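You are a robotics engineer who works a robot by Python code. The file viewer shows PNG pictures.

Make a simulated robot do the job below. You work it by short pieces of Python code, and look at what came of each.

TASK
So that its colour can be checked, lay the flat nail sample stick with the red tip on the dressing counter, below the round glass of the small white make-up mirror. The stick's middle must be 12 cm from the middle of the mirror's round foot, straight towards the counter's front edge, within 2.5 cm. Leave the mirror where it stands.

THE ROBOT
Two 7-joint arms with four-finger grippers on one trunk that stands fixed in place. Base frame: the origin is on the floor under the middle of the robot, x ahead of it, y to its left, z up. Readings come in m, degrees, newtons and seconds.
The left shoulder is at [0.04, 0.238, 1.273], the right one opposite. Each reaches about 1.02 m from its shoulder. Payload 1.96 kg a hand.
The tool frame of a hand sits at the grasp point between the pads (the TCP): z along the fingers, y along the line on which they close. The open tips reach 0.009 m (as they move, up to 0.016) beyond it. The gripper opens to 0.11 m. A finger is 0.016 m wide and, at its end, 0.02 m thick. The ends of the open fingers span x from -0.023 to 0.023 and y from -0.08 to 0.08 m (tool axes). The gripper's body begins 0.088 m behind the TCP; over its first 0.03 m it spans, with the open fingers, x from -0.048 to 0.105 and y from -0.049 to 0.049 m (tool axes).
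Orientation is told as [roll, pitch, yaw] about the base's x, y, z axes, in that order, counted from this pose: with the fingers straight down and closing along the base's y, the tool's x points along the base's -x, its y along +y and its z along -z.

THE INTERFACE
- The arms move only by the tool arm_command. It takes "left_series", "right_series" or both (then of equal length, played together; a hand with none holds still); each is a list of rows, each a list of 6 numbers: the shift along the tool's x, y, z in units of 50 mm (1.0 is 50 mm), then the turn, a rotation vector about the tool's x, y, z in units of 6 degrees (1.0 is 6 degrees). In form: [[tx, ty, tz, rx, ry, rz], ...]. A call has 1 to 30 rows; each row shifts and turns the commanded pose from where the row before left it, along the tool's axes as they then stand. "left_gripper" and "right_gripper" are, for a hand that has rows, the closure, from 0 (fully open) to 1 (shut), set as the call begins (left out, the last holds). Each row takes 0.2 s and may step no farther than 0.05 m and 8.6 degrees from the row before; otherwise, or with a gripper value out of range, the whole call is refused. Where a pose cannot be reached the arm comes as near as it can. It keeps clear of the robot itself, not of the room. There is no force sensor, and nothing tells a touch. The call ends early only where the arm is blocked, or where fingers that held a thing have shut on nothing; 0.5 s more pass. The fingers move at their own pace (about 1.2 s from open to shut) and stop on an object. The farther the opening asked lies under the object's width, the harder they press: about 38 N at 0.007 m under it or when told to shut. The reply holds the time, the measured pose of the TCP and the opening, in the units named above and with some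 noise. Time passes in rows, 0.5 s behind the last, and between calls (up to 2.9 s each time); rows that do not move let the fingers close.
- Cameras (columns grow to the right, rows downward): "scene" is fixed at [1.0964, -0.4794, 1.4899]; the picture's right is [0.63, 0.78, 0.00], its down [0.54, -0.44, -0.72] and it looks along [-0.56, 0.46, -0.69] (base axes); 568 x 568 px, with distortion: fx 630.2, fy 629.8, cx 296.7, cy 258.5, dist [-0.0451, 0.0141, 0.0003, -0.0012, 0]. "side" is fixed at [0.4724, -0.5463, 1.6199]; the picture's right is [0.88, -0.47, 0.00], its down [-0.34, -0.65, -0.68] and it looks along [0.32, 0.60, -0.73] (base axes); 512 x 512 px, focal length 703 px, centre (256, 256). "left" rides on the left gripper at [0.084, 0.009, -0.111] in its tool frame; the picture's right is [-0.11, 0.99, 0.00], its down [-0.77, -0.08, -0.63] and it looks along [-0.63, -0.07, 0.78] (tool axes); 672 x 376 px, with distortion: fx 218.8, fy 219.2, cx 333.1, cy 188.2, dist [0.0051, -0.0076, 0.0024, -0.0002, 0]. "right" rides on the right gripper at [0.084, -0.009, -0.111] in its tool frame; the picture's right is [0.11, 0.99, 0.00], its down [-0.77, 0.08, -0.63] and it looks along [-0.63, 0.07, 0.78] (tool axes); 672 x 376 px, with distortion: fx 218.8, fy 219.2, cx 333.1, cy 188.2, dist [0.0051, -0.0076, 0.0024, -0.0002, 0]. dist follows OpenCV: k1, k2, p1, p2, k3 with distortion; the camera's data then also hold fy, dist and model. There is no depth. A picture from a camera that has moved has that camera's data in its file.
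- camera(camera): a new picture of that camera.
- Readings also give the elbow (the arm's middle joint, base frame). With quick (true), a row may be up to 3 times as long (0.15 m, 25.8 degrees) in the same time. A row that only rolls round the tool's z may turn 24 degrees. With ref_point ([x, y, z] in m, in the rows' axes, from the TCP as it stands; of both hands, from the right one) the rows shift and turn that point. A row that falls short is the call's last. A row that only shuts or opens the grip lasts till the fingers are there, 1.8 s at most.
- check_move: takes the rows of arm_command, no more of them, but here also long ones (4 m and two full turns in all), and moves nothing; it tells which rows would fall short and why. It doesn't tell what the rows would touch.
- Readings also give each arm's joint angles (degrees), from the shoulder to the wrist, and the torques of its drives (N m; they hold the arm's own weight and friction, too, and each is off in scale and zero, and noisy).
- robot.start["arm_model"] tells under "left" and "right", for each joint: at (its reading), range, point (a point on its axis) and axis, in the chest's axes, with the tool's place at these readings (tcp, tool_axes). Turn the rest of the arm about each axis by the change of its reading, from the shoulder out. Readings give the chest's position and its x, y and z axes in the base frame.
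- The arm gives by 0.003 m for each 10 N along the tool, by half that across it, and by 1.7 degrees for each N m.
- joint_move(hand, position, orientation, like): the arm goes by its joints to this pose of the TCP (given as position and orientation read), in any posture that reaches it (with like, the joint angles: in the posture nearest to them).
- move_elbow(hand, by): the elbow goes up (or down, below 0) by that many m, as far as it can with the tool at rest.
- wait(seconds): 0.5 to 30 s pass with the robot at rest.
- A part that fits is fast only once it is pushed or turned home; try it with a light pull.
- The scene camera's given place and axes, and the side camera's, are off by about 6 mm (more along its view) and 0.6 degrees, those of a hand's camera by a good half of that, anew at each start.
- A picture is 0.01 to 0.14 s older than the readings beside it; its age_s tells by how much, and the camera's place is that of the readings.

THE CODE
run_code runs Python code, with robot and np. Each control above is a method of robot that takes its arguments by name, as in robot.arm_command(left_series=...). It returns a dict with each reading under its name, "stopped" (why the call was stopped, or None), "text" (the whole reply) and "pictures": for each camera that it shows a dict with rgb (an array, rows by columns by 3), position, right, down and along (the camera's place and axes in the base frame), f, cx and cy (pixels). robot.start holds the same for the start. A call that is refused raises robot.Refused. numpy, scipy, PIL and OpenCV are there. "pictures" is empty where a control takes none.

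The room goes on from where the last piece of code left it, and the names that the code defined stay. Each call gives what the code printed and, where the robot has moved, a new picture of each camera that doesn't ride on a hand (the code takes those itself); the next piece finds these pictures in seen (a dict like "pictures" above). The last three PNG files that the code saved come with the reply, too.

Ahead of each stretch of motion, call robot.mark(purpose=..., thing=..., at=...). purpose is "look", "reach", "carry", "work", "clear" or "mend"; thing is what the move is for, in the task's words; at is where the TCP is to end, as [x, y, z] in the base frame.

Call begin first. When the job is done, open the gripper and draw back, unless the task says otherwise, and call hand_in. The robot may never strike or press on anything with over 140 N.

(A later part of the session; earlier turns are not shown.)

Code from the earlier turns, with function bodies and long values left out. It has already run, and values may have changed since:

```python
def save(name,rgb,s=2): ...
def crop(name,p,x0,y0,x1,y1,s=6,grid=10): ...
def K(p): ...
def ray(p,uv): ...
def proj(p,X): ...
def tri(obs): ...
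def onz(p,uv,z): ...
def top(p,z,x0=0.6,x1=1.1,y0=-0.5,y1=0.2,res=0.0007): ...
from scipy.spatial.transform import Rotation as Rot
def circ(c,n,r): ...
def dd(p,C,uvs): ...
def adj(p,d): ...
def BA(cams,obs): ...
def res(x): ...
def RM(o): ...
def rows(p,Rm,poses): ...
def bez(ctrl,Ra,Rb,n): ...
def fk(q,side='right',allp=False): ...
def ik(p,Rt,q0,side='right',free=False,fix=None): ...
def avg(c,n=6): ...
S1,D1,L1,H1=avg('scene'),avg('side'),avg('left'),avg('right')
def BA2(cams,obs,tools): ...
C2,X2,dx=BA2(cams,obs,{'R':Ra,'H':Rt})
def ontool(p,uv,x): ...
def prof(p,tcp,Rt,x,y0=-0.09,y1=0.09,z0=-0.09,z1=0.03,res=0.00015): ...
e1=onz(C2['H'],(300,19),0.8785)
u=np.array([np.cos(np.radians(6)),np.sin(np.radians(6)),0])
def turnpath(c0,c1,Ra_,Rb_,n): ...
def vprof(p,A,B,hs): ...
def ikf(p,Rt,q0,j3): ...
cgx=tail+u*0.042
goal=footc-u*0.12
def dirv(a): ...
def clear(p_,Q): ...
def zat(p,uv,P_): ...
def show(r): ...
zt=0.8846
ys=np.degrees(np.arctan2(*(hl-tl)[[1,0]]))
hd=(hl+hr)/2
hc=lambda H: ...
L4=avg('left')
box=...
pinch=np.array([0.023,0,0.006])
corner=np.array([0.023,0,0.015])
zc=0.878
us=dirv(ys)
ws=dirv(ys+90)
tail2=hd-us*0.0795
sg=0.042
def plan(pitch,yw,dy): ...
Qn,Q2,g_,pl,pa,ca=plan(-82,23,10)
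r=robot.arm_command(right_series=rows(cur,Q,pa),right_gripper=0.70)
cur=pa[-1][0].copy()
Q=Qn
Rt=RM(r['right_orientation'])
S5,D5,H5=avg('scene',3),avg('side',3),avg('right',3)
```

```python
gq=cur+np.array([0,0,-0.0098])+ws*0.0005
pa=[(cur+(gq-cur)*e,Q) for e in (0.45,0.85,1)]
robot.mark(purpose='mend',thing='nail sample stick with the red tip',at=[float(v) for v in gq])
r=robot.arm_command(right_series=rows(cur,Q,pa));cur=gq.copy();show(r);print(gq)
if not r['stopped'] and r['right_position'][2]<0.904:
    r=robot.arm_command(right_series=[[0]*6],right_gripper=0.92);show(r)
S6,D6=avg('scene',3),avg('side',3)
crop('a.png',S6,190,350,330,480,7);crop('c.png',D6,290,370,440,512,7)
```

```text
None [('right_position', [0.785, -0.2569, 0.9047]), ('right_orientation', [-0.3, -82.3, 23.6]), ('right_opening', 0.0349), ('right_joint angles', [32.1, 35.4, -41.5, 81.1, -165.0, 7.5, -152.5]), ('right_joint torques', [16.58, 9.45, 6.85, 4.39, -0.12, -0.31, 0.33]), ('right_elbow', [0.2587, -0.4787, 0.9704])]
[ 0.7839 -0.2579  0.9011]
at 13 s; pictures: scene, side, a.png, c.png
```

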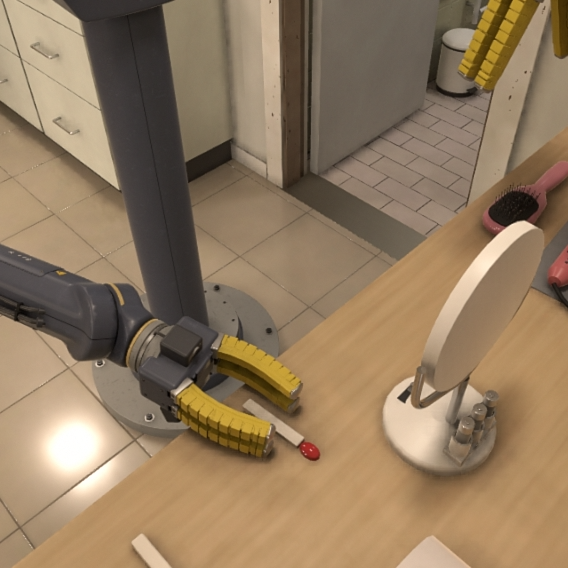

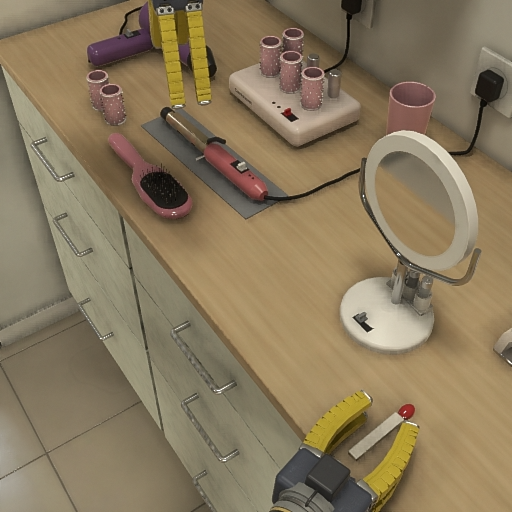

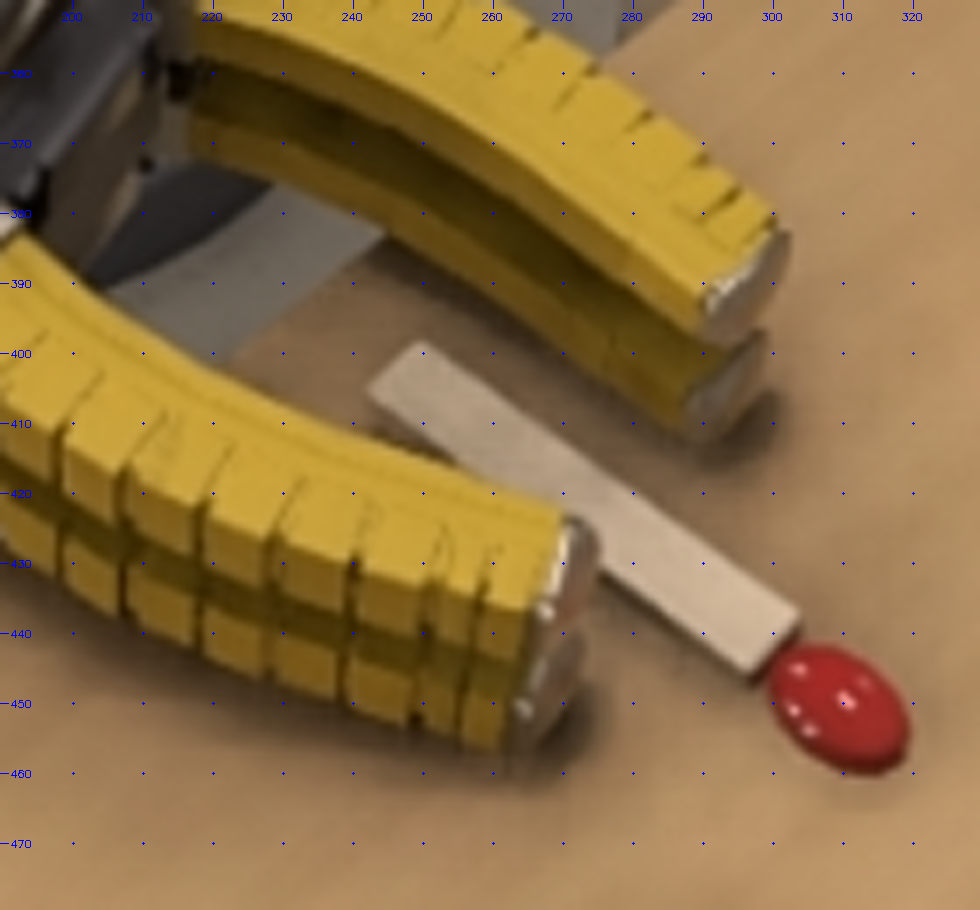

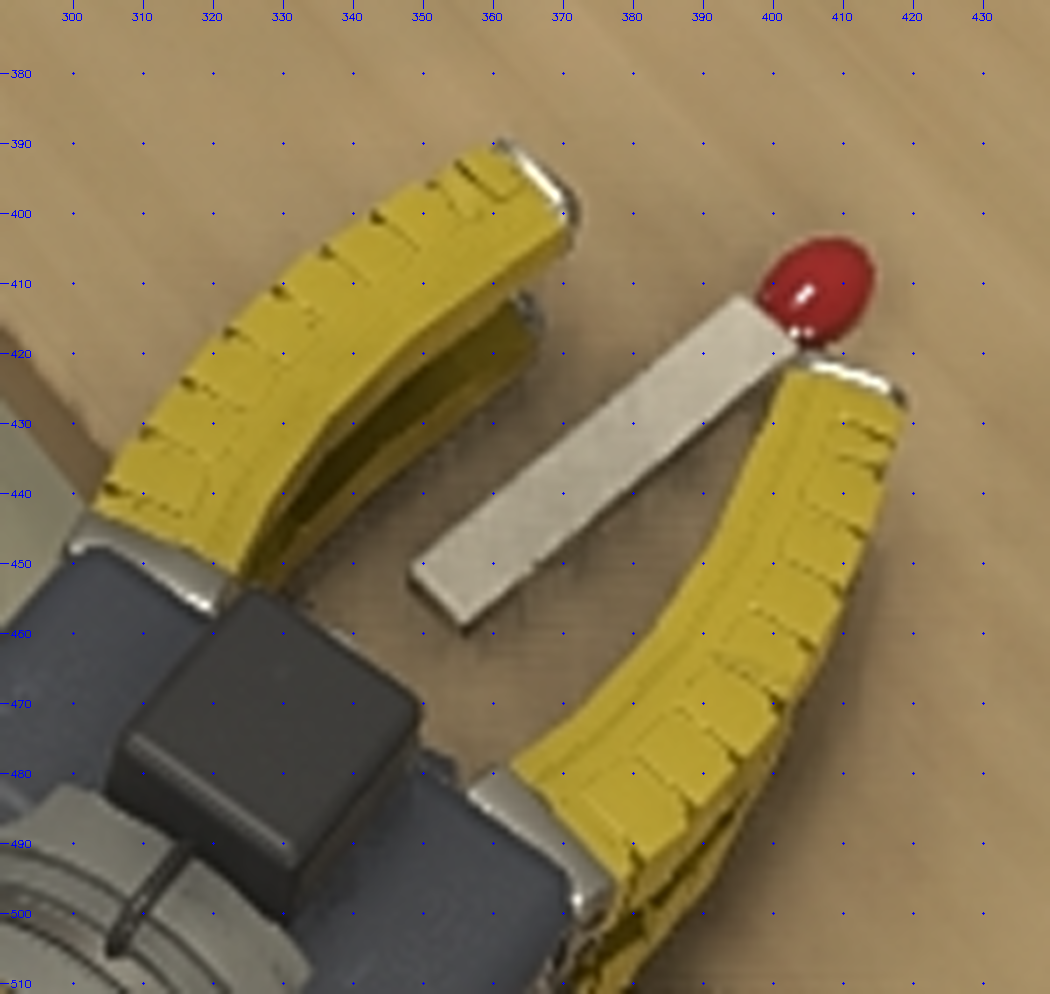

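```python
r=robot.arm_command(right_series=[[0]*6],right_gripper=0.92);show(r)
S6,D6=avg('scene',3),avg('side',3)
crop('a.png',S6,190,350,330,480,7);crop('c.png',D6,290,370,440,512,7)
```

```text
None [('right_position', [0.785, -0.2565, 0.9046]), ('right_orientation', [0.1, -82.3, 22.7]), ('right_opening', 0.0136), ('right_joint angles', [31.9, 35.2, -41.1, 81.2, -165.1, 8.0, -152.8]), ('right_joint torques', [15.72, 8.89, 6.19, 4.68, 0.02, -0.17, 0.33]), ('right_elbow', [0.2574, -0.4748, 0.9679])]
at 14 s; pictures: scene, side, a.png, c.png
```

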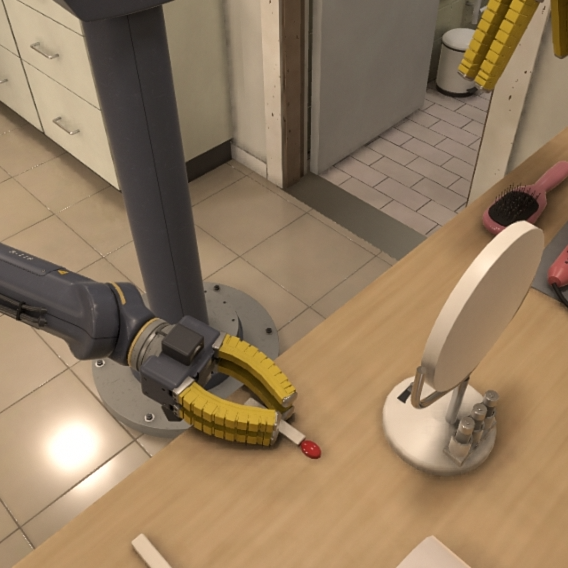

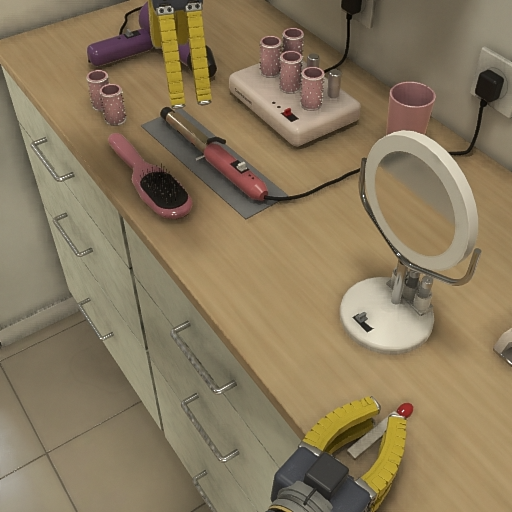

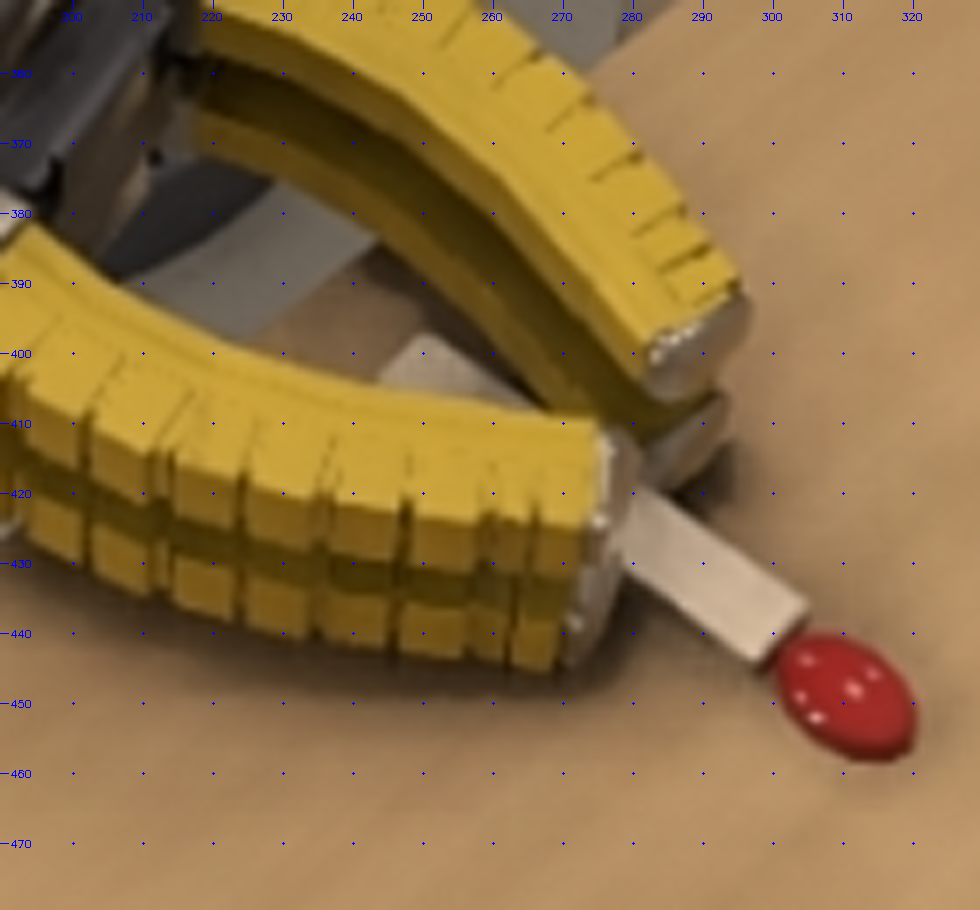

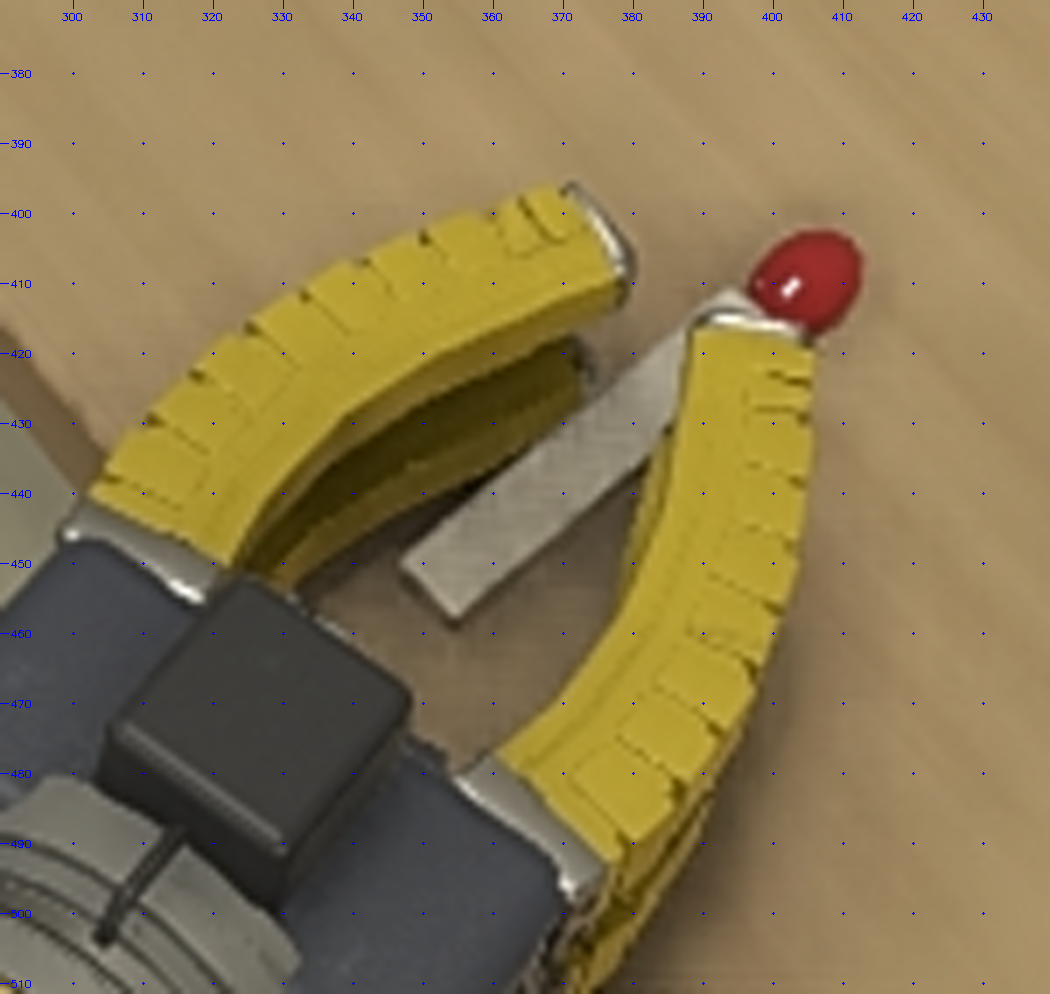

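```python
Sc=adj(S6,dx[:6])
hl,hr,tl=[onz(Sc,uv,zt) for uv in [(305.5,436.3),(297.7,444.7),(250.5,397)]]
ys=np.degrees(np.arctan2(*(hl-tl)[[1,0]]));hd=(hl+hr)/2;mid=hd+dirv(ys)*(0.025-0.0525);print(ys,mid)
tg=np.array(r['right_position'])
dy=10;Rz=Rot.from_euler('z',dy,degrees=True).as_matrix();Q2=Rz@Q
pl=goal+Rz@(tg-mid);pl[2]=0.9042
Wc=box[33:]@Q2.T+pl;print('place',pl,clear(pl,Q2),'camera to edge',(-(Wc-e1)@u).min())
up=cur+[-0.001,0.003,0.02];ab=pl+[0,0,0.010]
pa=bez([cur,cur+[0,0,0.014],up],Q,Q,4)
ca=bez([up,up+[-0.004,0.03,0.012],ab+[0,-0.005,0.028],ab],Q,Q2,11)
ck=robot.check_move(right_series=rows(cur,Q,pa+ca+[(pl,Q2)]))['text'];print(ck)
robot.mark(purpose='carry',thing='nail sample stick with the red tip',at=[float(v) for v in pl])
r=robot.arm_command(right_series=rows(cur,Q,pa));cur=up.copy();show(r)
if not r['stopped'] and r['right_opening']>0.012 and 'every row' in ck and (-(Wc-e1)@u).min()>0.012:
    r=robot.arm_command(right_series=rows(cur,Q,ca));cur=ab.copy();Q=Q2;show(r);print(cur)
S7,D7=avg('scene',3),avg('side',3)
crop('a.png',S7,250,290,420,480,5);crop('c.png',D7,220,290,420,480,5)
```

```text
11.866390425798853 [ 0.7953 -0.2517  0.8846]
place [ 0.7697 -0.1323  0.9042] 0.010302207656841644 camera to edge 0.017442985526509306
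every row is in reach
None [('right_position', [0.7829, -0.2543, 0.9197]), ('right_orientation', [0.6, -81.8, 22.4]), ('right_opening', 0.0546), ('right_joint angles', [32.5, 36.1, -41.1, 83.9, -165.0, 11.4, -153.6]), ('right_joint torques', [20.16, 8.02, 9.07, 7.29, -0.2, -1.33, 0.31]), ('right_elbow', [0.2571, -0.483, 0.9742])]
stopped in row 2 (right hand): the held thing left the tool; the commanded pose is now the measured one [('right_position', [0.7806, -0.2458, 0.9246]), ('right_orientation', [0.5, -81.9, 23.0]), ('right_opening', 0.0099), ('right_joint angles', [32.5, 35.7, -41.1, 84.7, -165.1, 12.3, -154.3]), ('right_joint torques', [21.04, 7.96, 9.35, 7.2, -0.25, -1.31, 0.3]), ('right_elbow', [0.2585, -0.4787, 0.9715])]
[ 0.7697 -0.1323  0.9142]
at 17 s; pictures: scene, side, a.png, c.png
```

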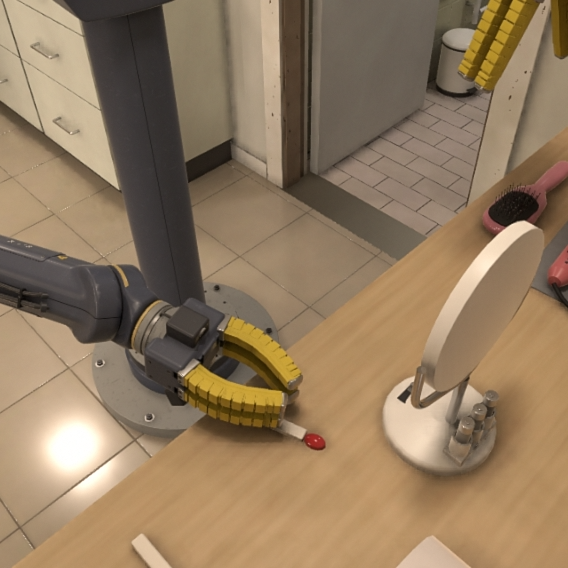

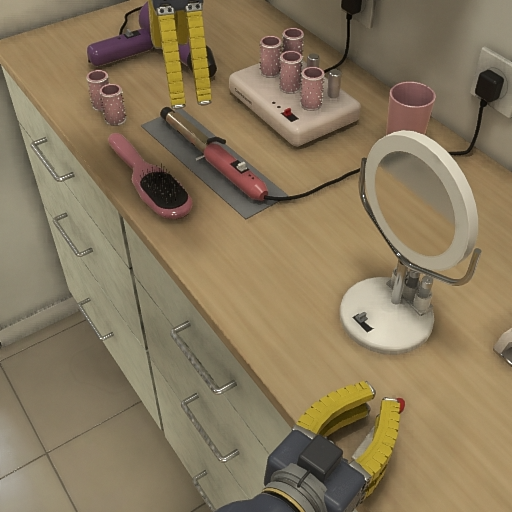

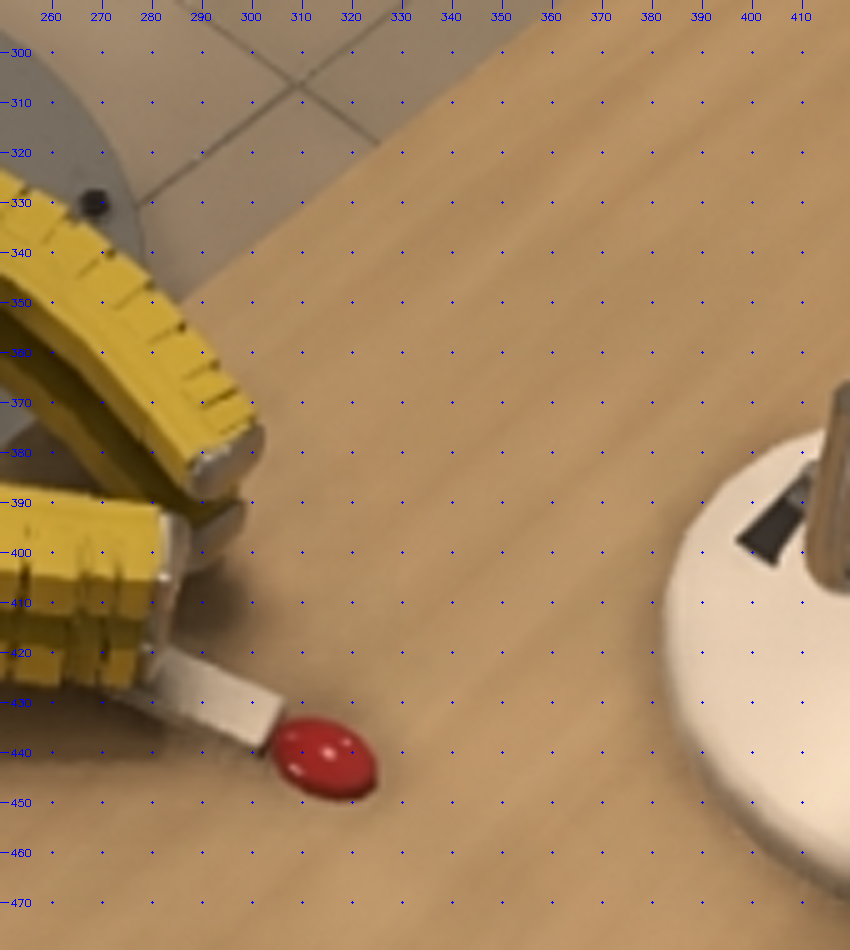

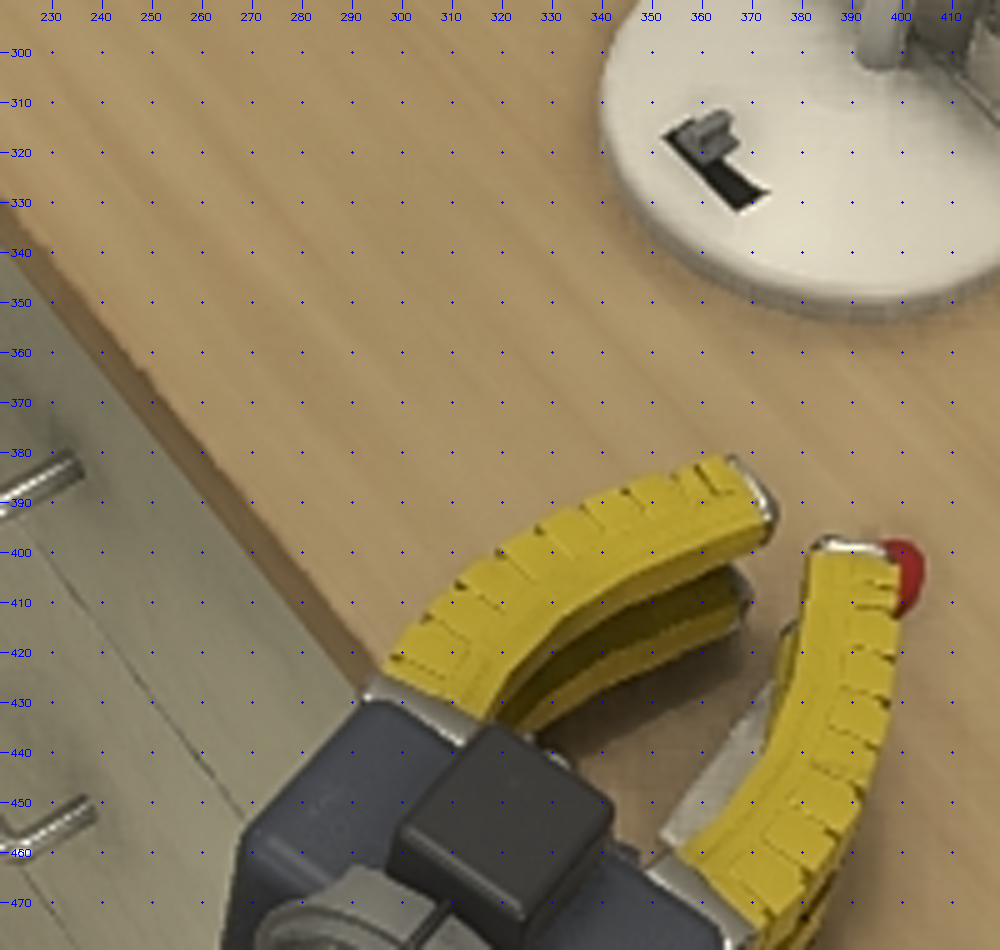

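```python
print(r['text'])
cur=np.array(r['right_position']);Q=RM(r['right_orientation'])
L7=avg('left');H7=avg('right',3)
print('tcp from cam',H7['position']-Q@np.array([0.084,-0.009,-0.111]))
crop('a.png',S7,230,385,335,470,9);crop('b.png',D7,335,390,420,475,10);crop('c.png',L7,115,135,200,205,11)
```

```text
t: 16.9
left_position: [0.7388, 0.1495, 1.1589]
left_orientation: [0.0, 0.0, -13.9]
left_opening: 0.11
left_joint angles: [94.1, 18.5, -78.5, 60.4, 133.7, -129.5, 74.7]
left_joint torques: [35.82, -1.85, 9.6, -2.63, 0.1, -0.11, 0.2]
left_elbow: [0.4696, 0.3453, 1.312]
right_position: [0.7806, -0.2458, 0.9246]
right_orientation: [0.5, -81.9, 23.0]
right_opening: 0.0099
right_joint angles: [32.5, 35.7, -41.1, 84.7, -165.1, 12.3, -154.3]
right_joint torques: [21.04, 7.96, 9.35, 7.2, -0.25, -1.31, 0.3]
right_elbow: [0.2585, -0.4787, 0.9715]
right joints allow a turn about the tool's z of: [270.0, -10.0]
chest position: [0.0, -0.0002, 1.273]
chest axes: [[1.0, 0.0, 0.0001], [0.0, 1.0, -0.0001], [-0.0001, 0.0001, 1.0]]
stopped in row 2 (right hand): the held thing left the tool; the commanded pose is now the measured one
tcp from cam [ 0.7816 -0.2452  0.9238]
at 17 s; pictures: a.png, b.png, c.png
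```

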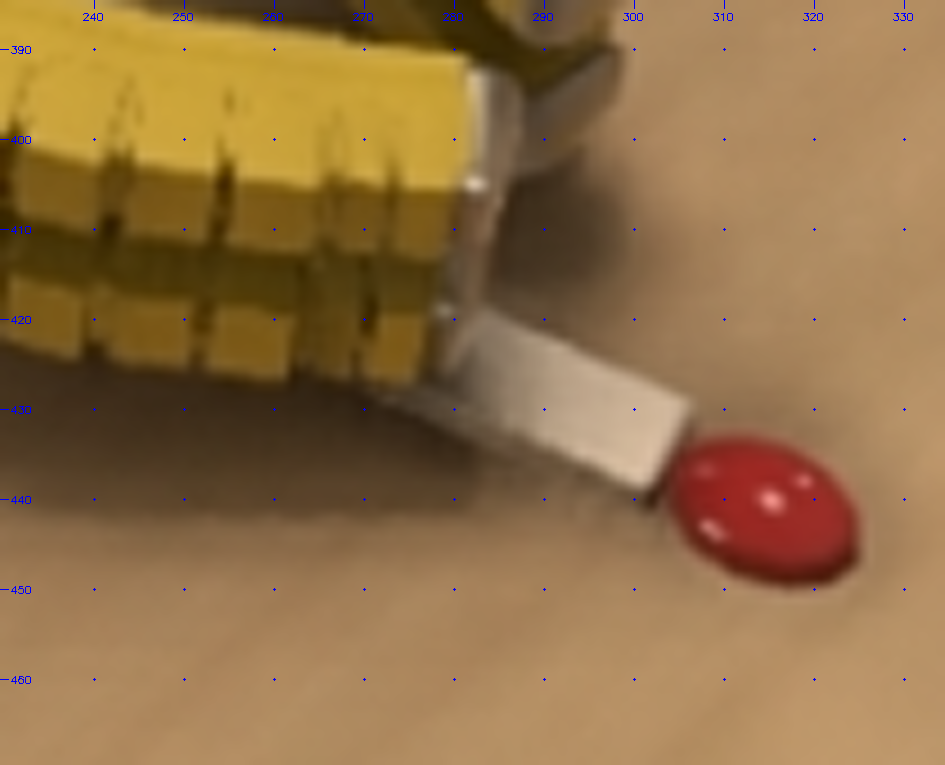

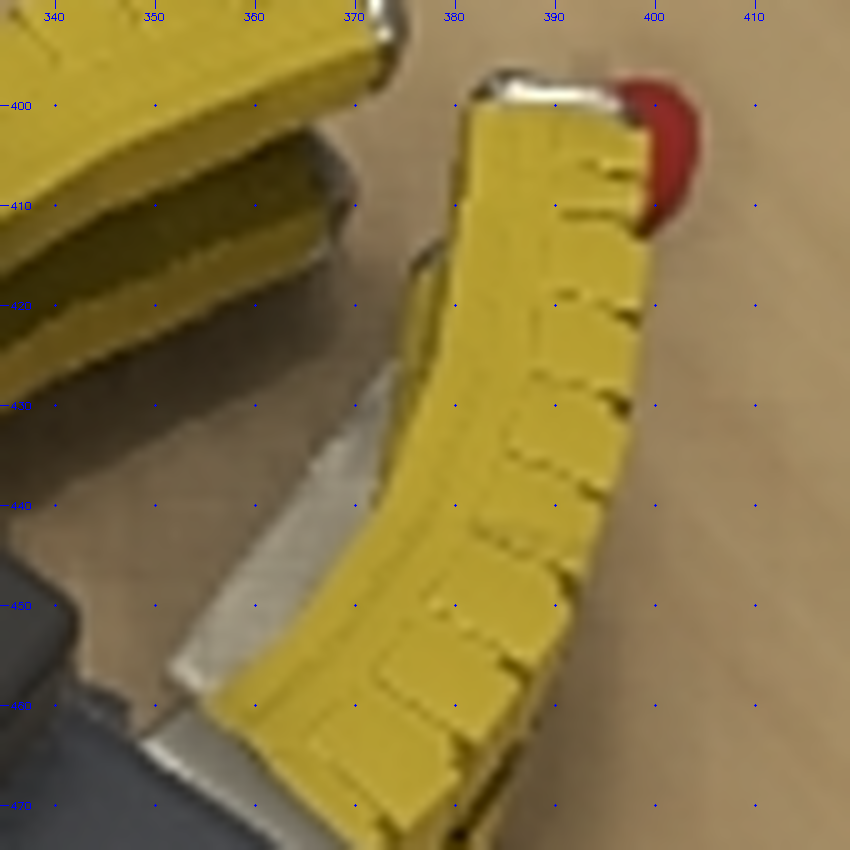

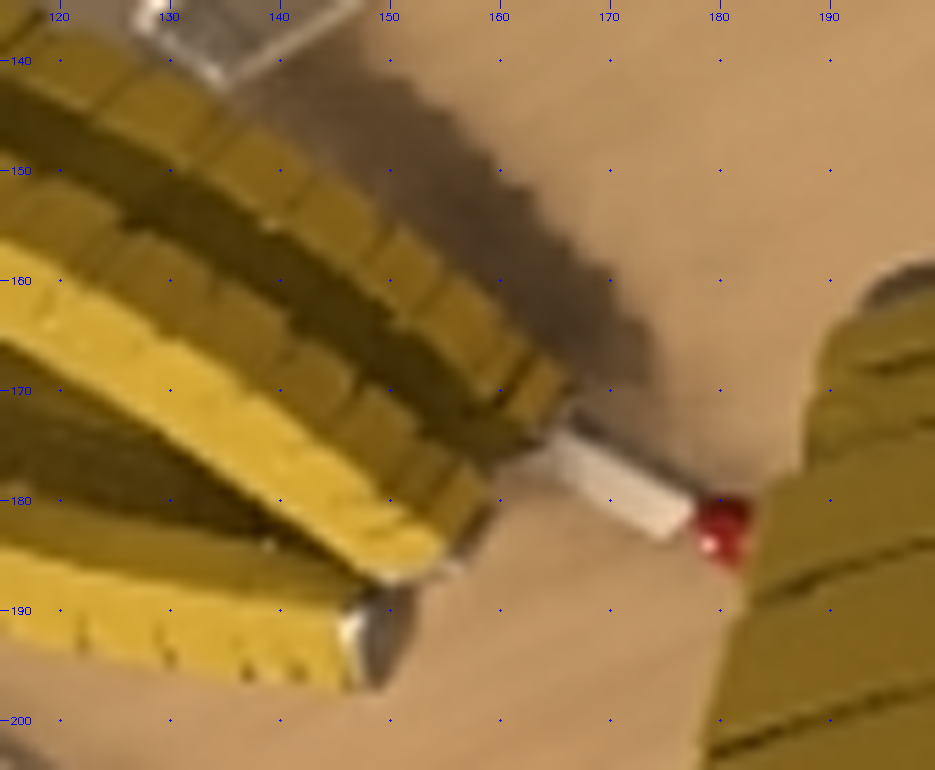

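```python
Sc=adj(S7,dx[:6]);Dc=adj(D7,dx[6:12])
hl,hr=[onz(Sc,uv,zt) for uv in [(306.8,429.4),(301.2,439.2)]];tl=onz(Dc,(351.2,456.3),zt)
ys=np.degrees(np.arctan2(*(hl-tl)[[1,0]]));hd=(hl+hr)/2;us=dirv(ys);ws=dirv(ys+90);tail2=hd-us*0.0795
print(hl,hr,tl,ys,np.linalg.norm(hl-tl))
Qn=RM([0,-82,23]);sg=0.044
gq=tail2+us*sg-ws*0.0022-Qn@pinch;gq[2]=0.9028
print(gq,clear(gq,Qn))
pa=bez([cur,gq+[0,0,0.024],gq+[0,0,0.02],gq],Q,Qn,8)
print(np.array([p for p,_ in pa]))
ck=robot.check_move(right_series=rows(cur,Q,pa))['text'];print(ck)
if 'every row' in ck and abs(np.linalg.norm(hl-tl)-0.0795)<0.003:
    robot.mark(purpose='mend',thing='nail sample stick with the red tip',at=[float(v) for v in gq])
    r=robot.arm_command(right_series=rows(cur,Q,pa),right_gripper=0.70);cur=gq.copy();Q=Qn;show(r)
    if not r['stopped'] and np.linalg.norm(np.array(r['right_position'])-gq)<0.004:
        r=robot.arm_command(right_series=[[0]*6],right_gripper=0.92);show(r)
S8,D8=avg('scene',3),avg('side',3)
crop('a.png',S8,190,350,330,480,7);crop('c.png',D8,290,370,440,512,7)
```

```text
[ 0.8153 -0.2331  0.8846] [ 0.8208 -0.2454  0.8846] [ 0.7425 -0.2652  0.8846] 23.781290068961027 0.07957396902417303
[ 0.7839 -0.2567  0.9028] 0.009540065576670888
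[[ 0.781  -0.247   0.9248]
 [ 0.782  -0.2503  0.9251]
 [ 0.7833 -0.2545  0.9234]
 [ 0.7838 -0.2562  0.9181]
 [ 0.7839 -0.2566  0.9125]
 [ 0.7839 -0.2567  0.9076]
 [ 0.7839 -0.2567  0.9041]
 [ 0.7839 -0.2567  0.9028]]
every row is in reach
None [('right_position', [0.7854, -0.2572, 0.9061]), ('right_orientation', [0.1, -81.8, 22.8]), ('right_opening', 0.0337), ('right_joint angles', [32.2, 35.3, -41.5, 81.2, -164.0, 8.4, -153.8]), ('right_joint torques', [19.53, 8.97, 8.31, 5.34, -0.13, -0.63, 0.31]), ('right_elbow', [0.2557, -0.4763, 0.9684])]
None [('right_position', [0.7858, -0.2562, 0.904]), ('right_orientation', [-1.0, -82.0, 24.2]), ('right_opening', 0.0124), ('right_joint angles', [32.3, 35.2, -41.5, 81.0, -164.0, 8.1, -153.9]), ('right_joint torques', [17.67, 9.51, 7.79, 5.59, -0.27, -0.55, 0.2]), ('right_elbow', [0.2607, -0.4775, 0.9692])]
at 20 s; pictures: scene, side, a.png, c.png
```

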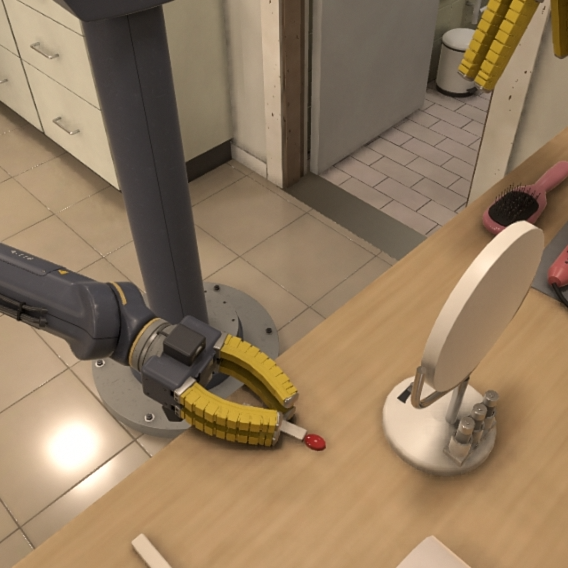

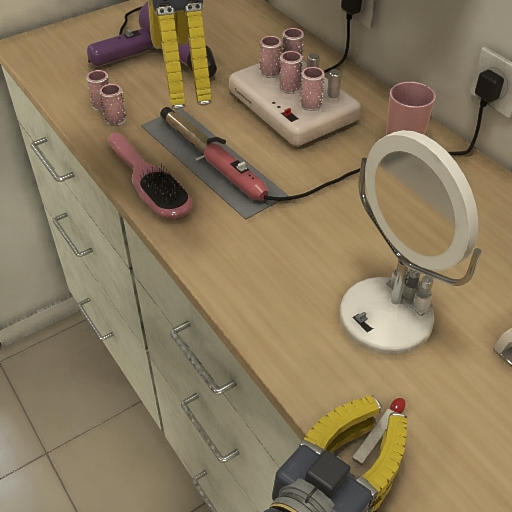

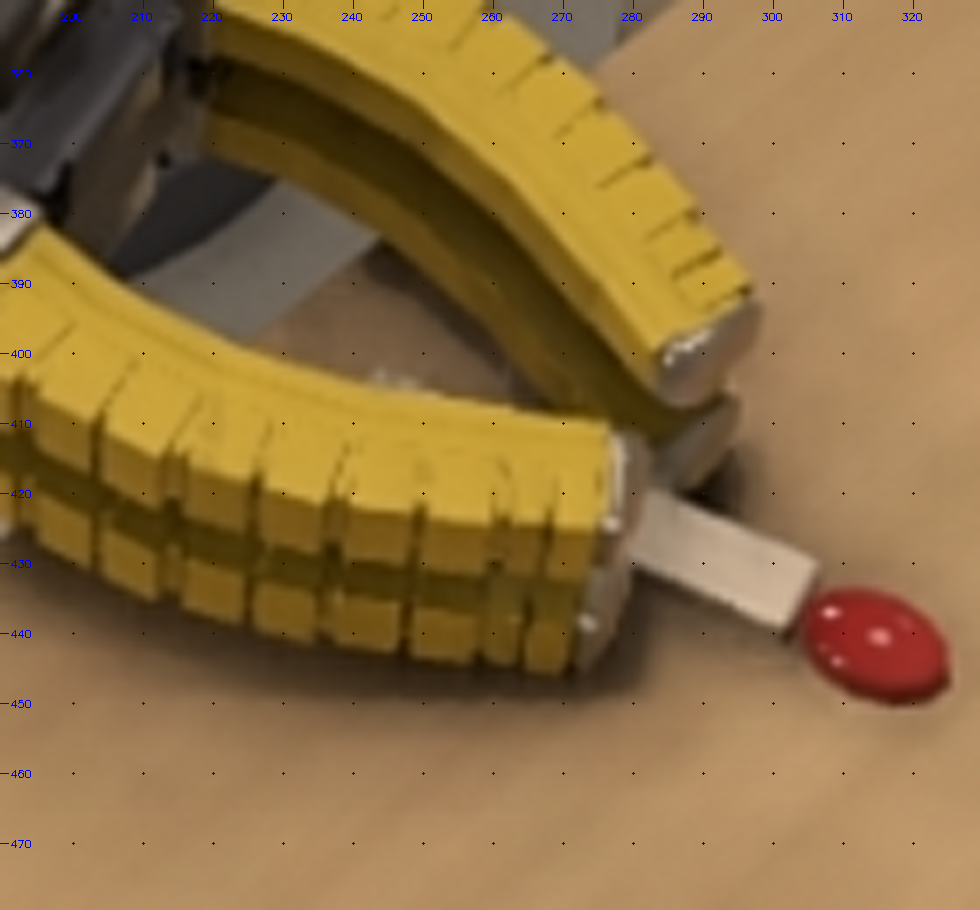

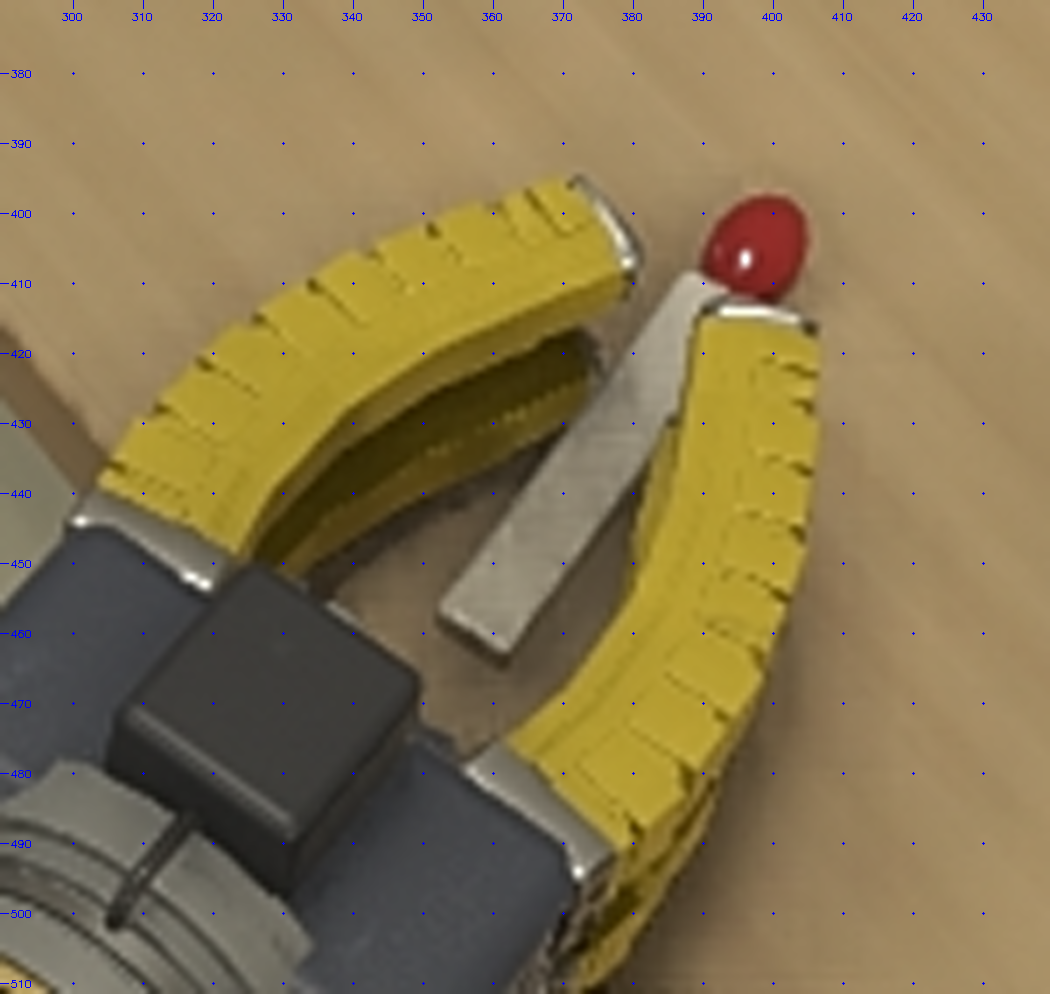

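```python
Sc=adj(S8,dx[:6]);Dc=adj(D8,dx[6:12])
hl,hr=[onz(Sc,uv,zt) for uv in [(306.8,429.8),(301.4,439.6)]];tl=onz(Dc,(351.8,456.8),zt)
ys=np.degrees(np.arctan2(*(hl-tl)[[1,0]]));hd=(hl+hr)/2;mid=hd+dirv(ys)*(0.025-0.0525);print(ys,mid)
tg=np.array(r['right_position'])
for dy in [4,5,6,7,8]:
    Rz=Rot.from_euler('z',dy,degrees=True).as_matrix();pl=goal+Rz@(tg-mid);pl[2]=0.904
    print(dy,[ (lambda a:(a[0].round(),round(a[1],3)))(ik(pl+[0,0,h],Rz@Q,np.array(r['right_joint angles']))) for h in (0,0.02)])
dy=7;Rz=Rot.from_euler('z',dy,degrees=True).as_matrix();Q2=Rz@Q;pl=goal+Rz@(tg-mid);pl[2]=0.904
up=cur+[-0.001,0.003,0.016]
pa=bez([cur,cur+[0,0,0.012],up],Q,Q,4)
robot.mark(purpose='carry',thing='nail sample stick with the red tip',at=[float(v) for v in pl])
r=robot.arm_command(right_series=rows(cur,Q,pa));cur=up.copy();show(r)
S9,D9=avg('scene',3),avg('side',3)
crop('a.png',S9,190,350,330,480,7);crop('c.png',D9,290,370,440,512,7)
```

```text
24.08696570906372 [ 0.7934 -0.2507  0.8846]
4 [(array([  29.,   23.,  -36.,   85., -164.,   17., -170.]), np.float64(0.0)), (array([  30.,   23.,  -35.,   87., -164.,   21., -171.]), np.float64(0.0))]
5 [(array([  30.,   25.,  -39.,   84., -164.,   16., -167.]), np.float64(0.0)), (array([  31.,   25.,  -38.,   87., -164.,   19., -168.]), np.float64(0.0))]
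6 [(array([  32.,   26.,  -41.,   84., -164.,   14., -164.]), np.float64(0.0)), (array([  32.,   26.,  -41.,   86., -164.,   18., -165.]), np.float64(0.0))]
7 [(array([  33.,   27.,  -44.,   83., -164.,   13., -161.]), np.float64(0.0)), (array([  34.,   28.,  -43.,   86., -164.,   16., -162.]), np.float64(0.0))]
8 [(array([  34.,   28.,  -46.,   83., -164.,   11., -159.]), np.float64(0.0)), (array([  35.,   29.,  -46.,   86., -164.,   14., -159.]), np.float64(0.0))]
None [('right_position', [0.7844, -0.2541, 0.9182]), ('right_orientation', [-1.6, -81.8, 24.8]), ('right_opening', 0.0124), ('right_joint angles', [32.6, 35.8, -41.2, 83.3, -164.7, 10.9, -154.2]), ('right_joint torques', [20.9, 7.99, 8.84, 7.11, -0.08, -1.33, 0.33]), ('right_elbow', [0.2608, -0.4774, 0.9735])]
at 21 s; pictures: scene, side, a.png, c.png
```

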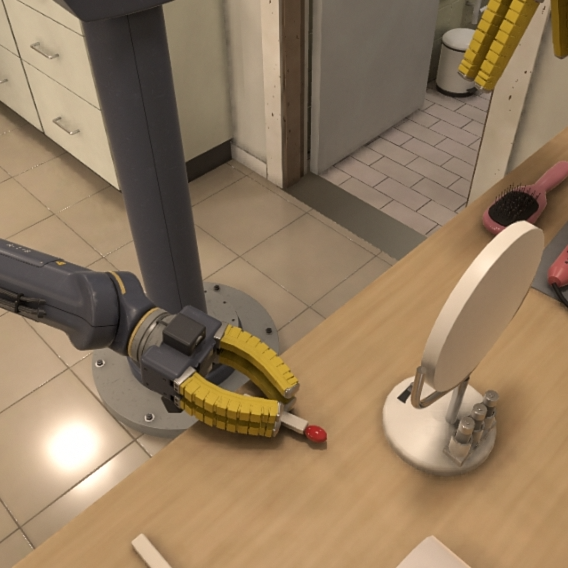

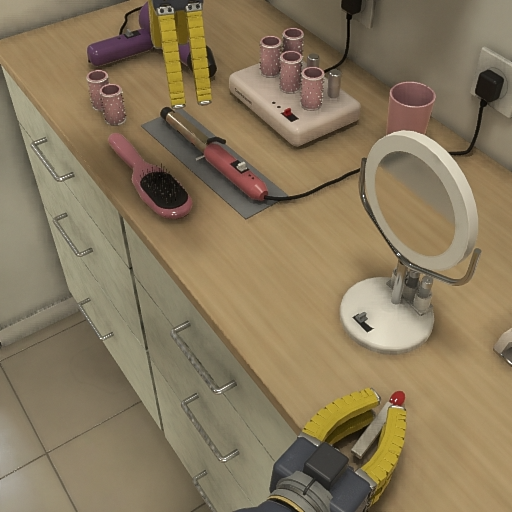

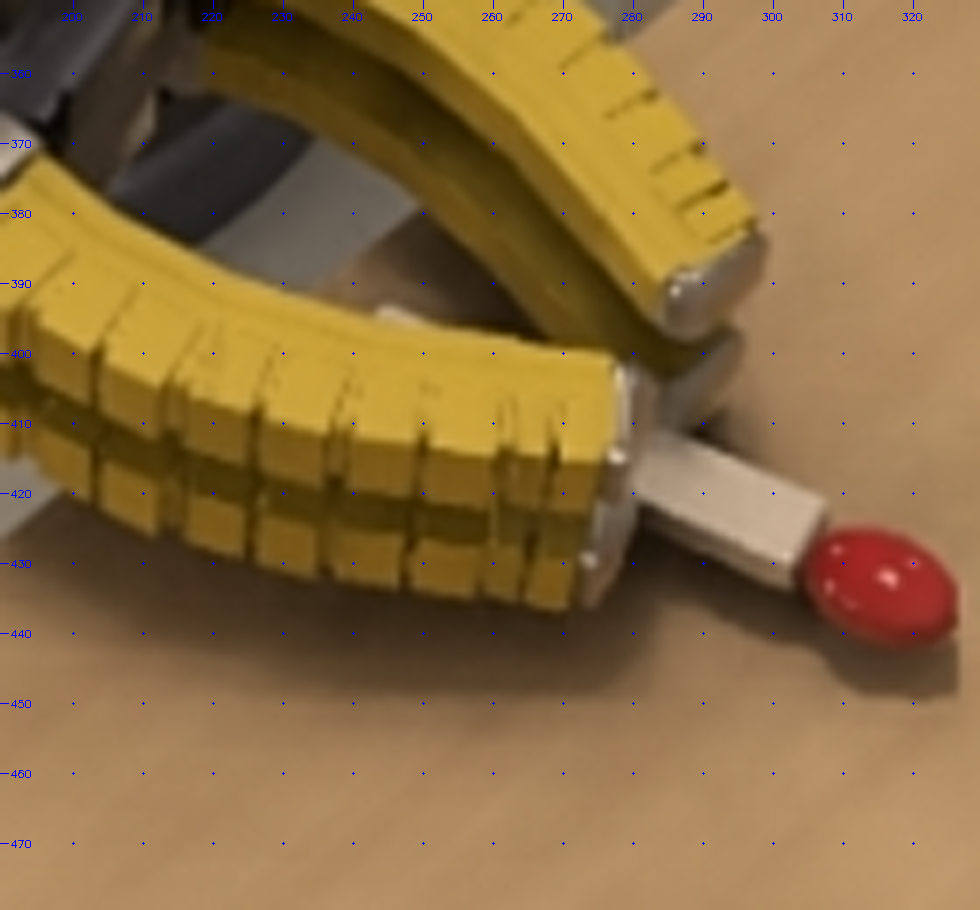

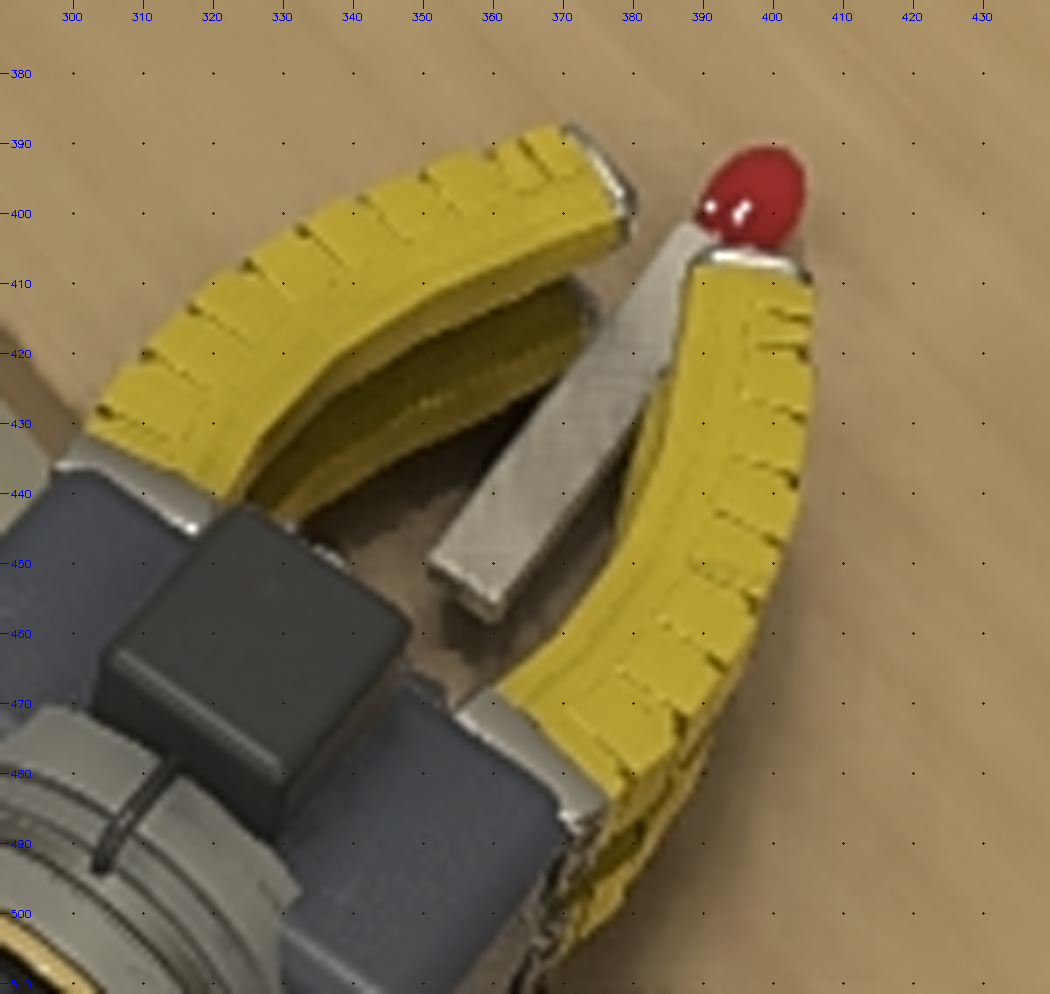

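```python
dy=5.5;Rz=Rot.from_euler('z',dy,degrees=True).as_matrix();Q2=Rz@Q;pl=goal+Rz@(tg-mid);pl[2]=0.9045
ca=bez([cur,cur+[-0.008,0.04,0.012],pl+[-0.001,-0.003,0.04],pl],Q,Q2,13)
rw=rows(cur,Q,ca);ck=robot.check_move(right_series=rw)['text'];print(ck,pl,min(clear(*a) for a in ca))
if 'every row' in ck:
    robot.mark(purpose='carry',thing='nail sample stick with the red tip',at=[float(v) for v in pl])
    r=robot.arm_command(right_series=rw);show(r)
    if not r['stopped']: cur=pl.copy();Q=Q2
S10,D10=avg('scene',3),avg('side',3)
crop('a.png',S10,260,290,420,440,6);crop('c.png',D10,230,290,400,440,6)
```

```text
every row is in reach [ 0.772  -0.132   0.9045] 0.010602207656841611
None [('right_position', [0.7734, -0.1316, 0.9052]), ('right_orientation', [-0.5, -82.1, 28.6]), ('right_opening', 0.0124), ('right_joint angles', [30.8, 24.9, -39.6, 84.0, -164.4, 15.3, -165.9]), ('right_joint torques', [19.56, 3.51, 6.51, 7.92, -0.2, -0.9, 0.29]), ('right_elbow', [0.2695, -0.4061, 0.9357])]
at 24 s; pictures: scene, side, a.png, c.png
```

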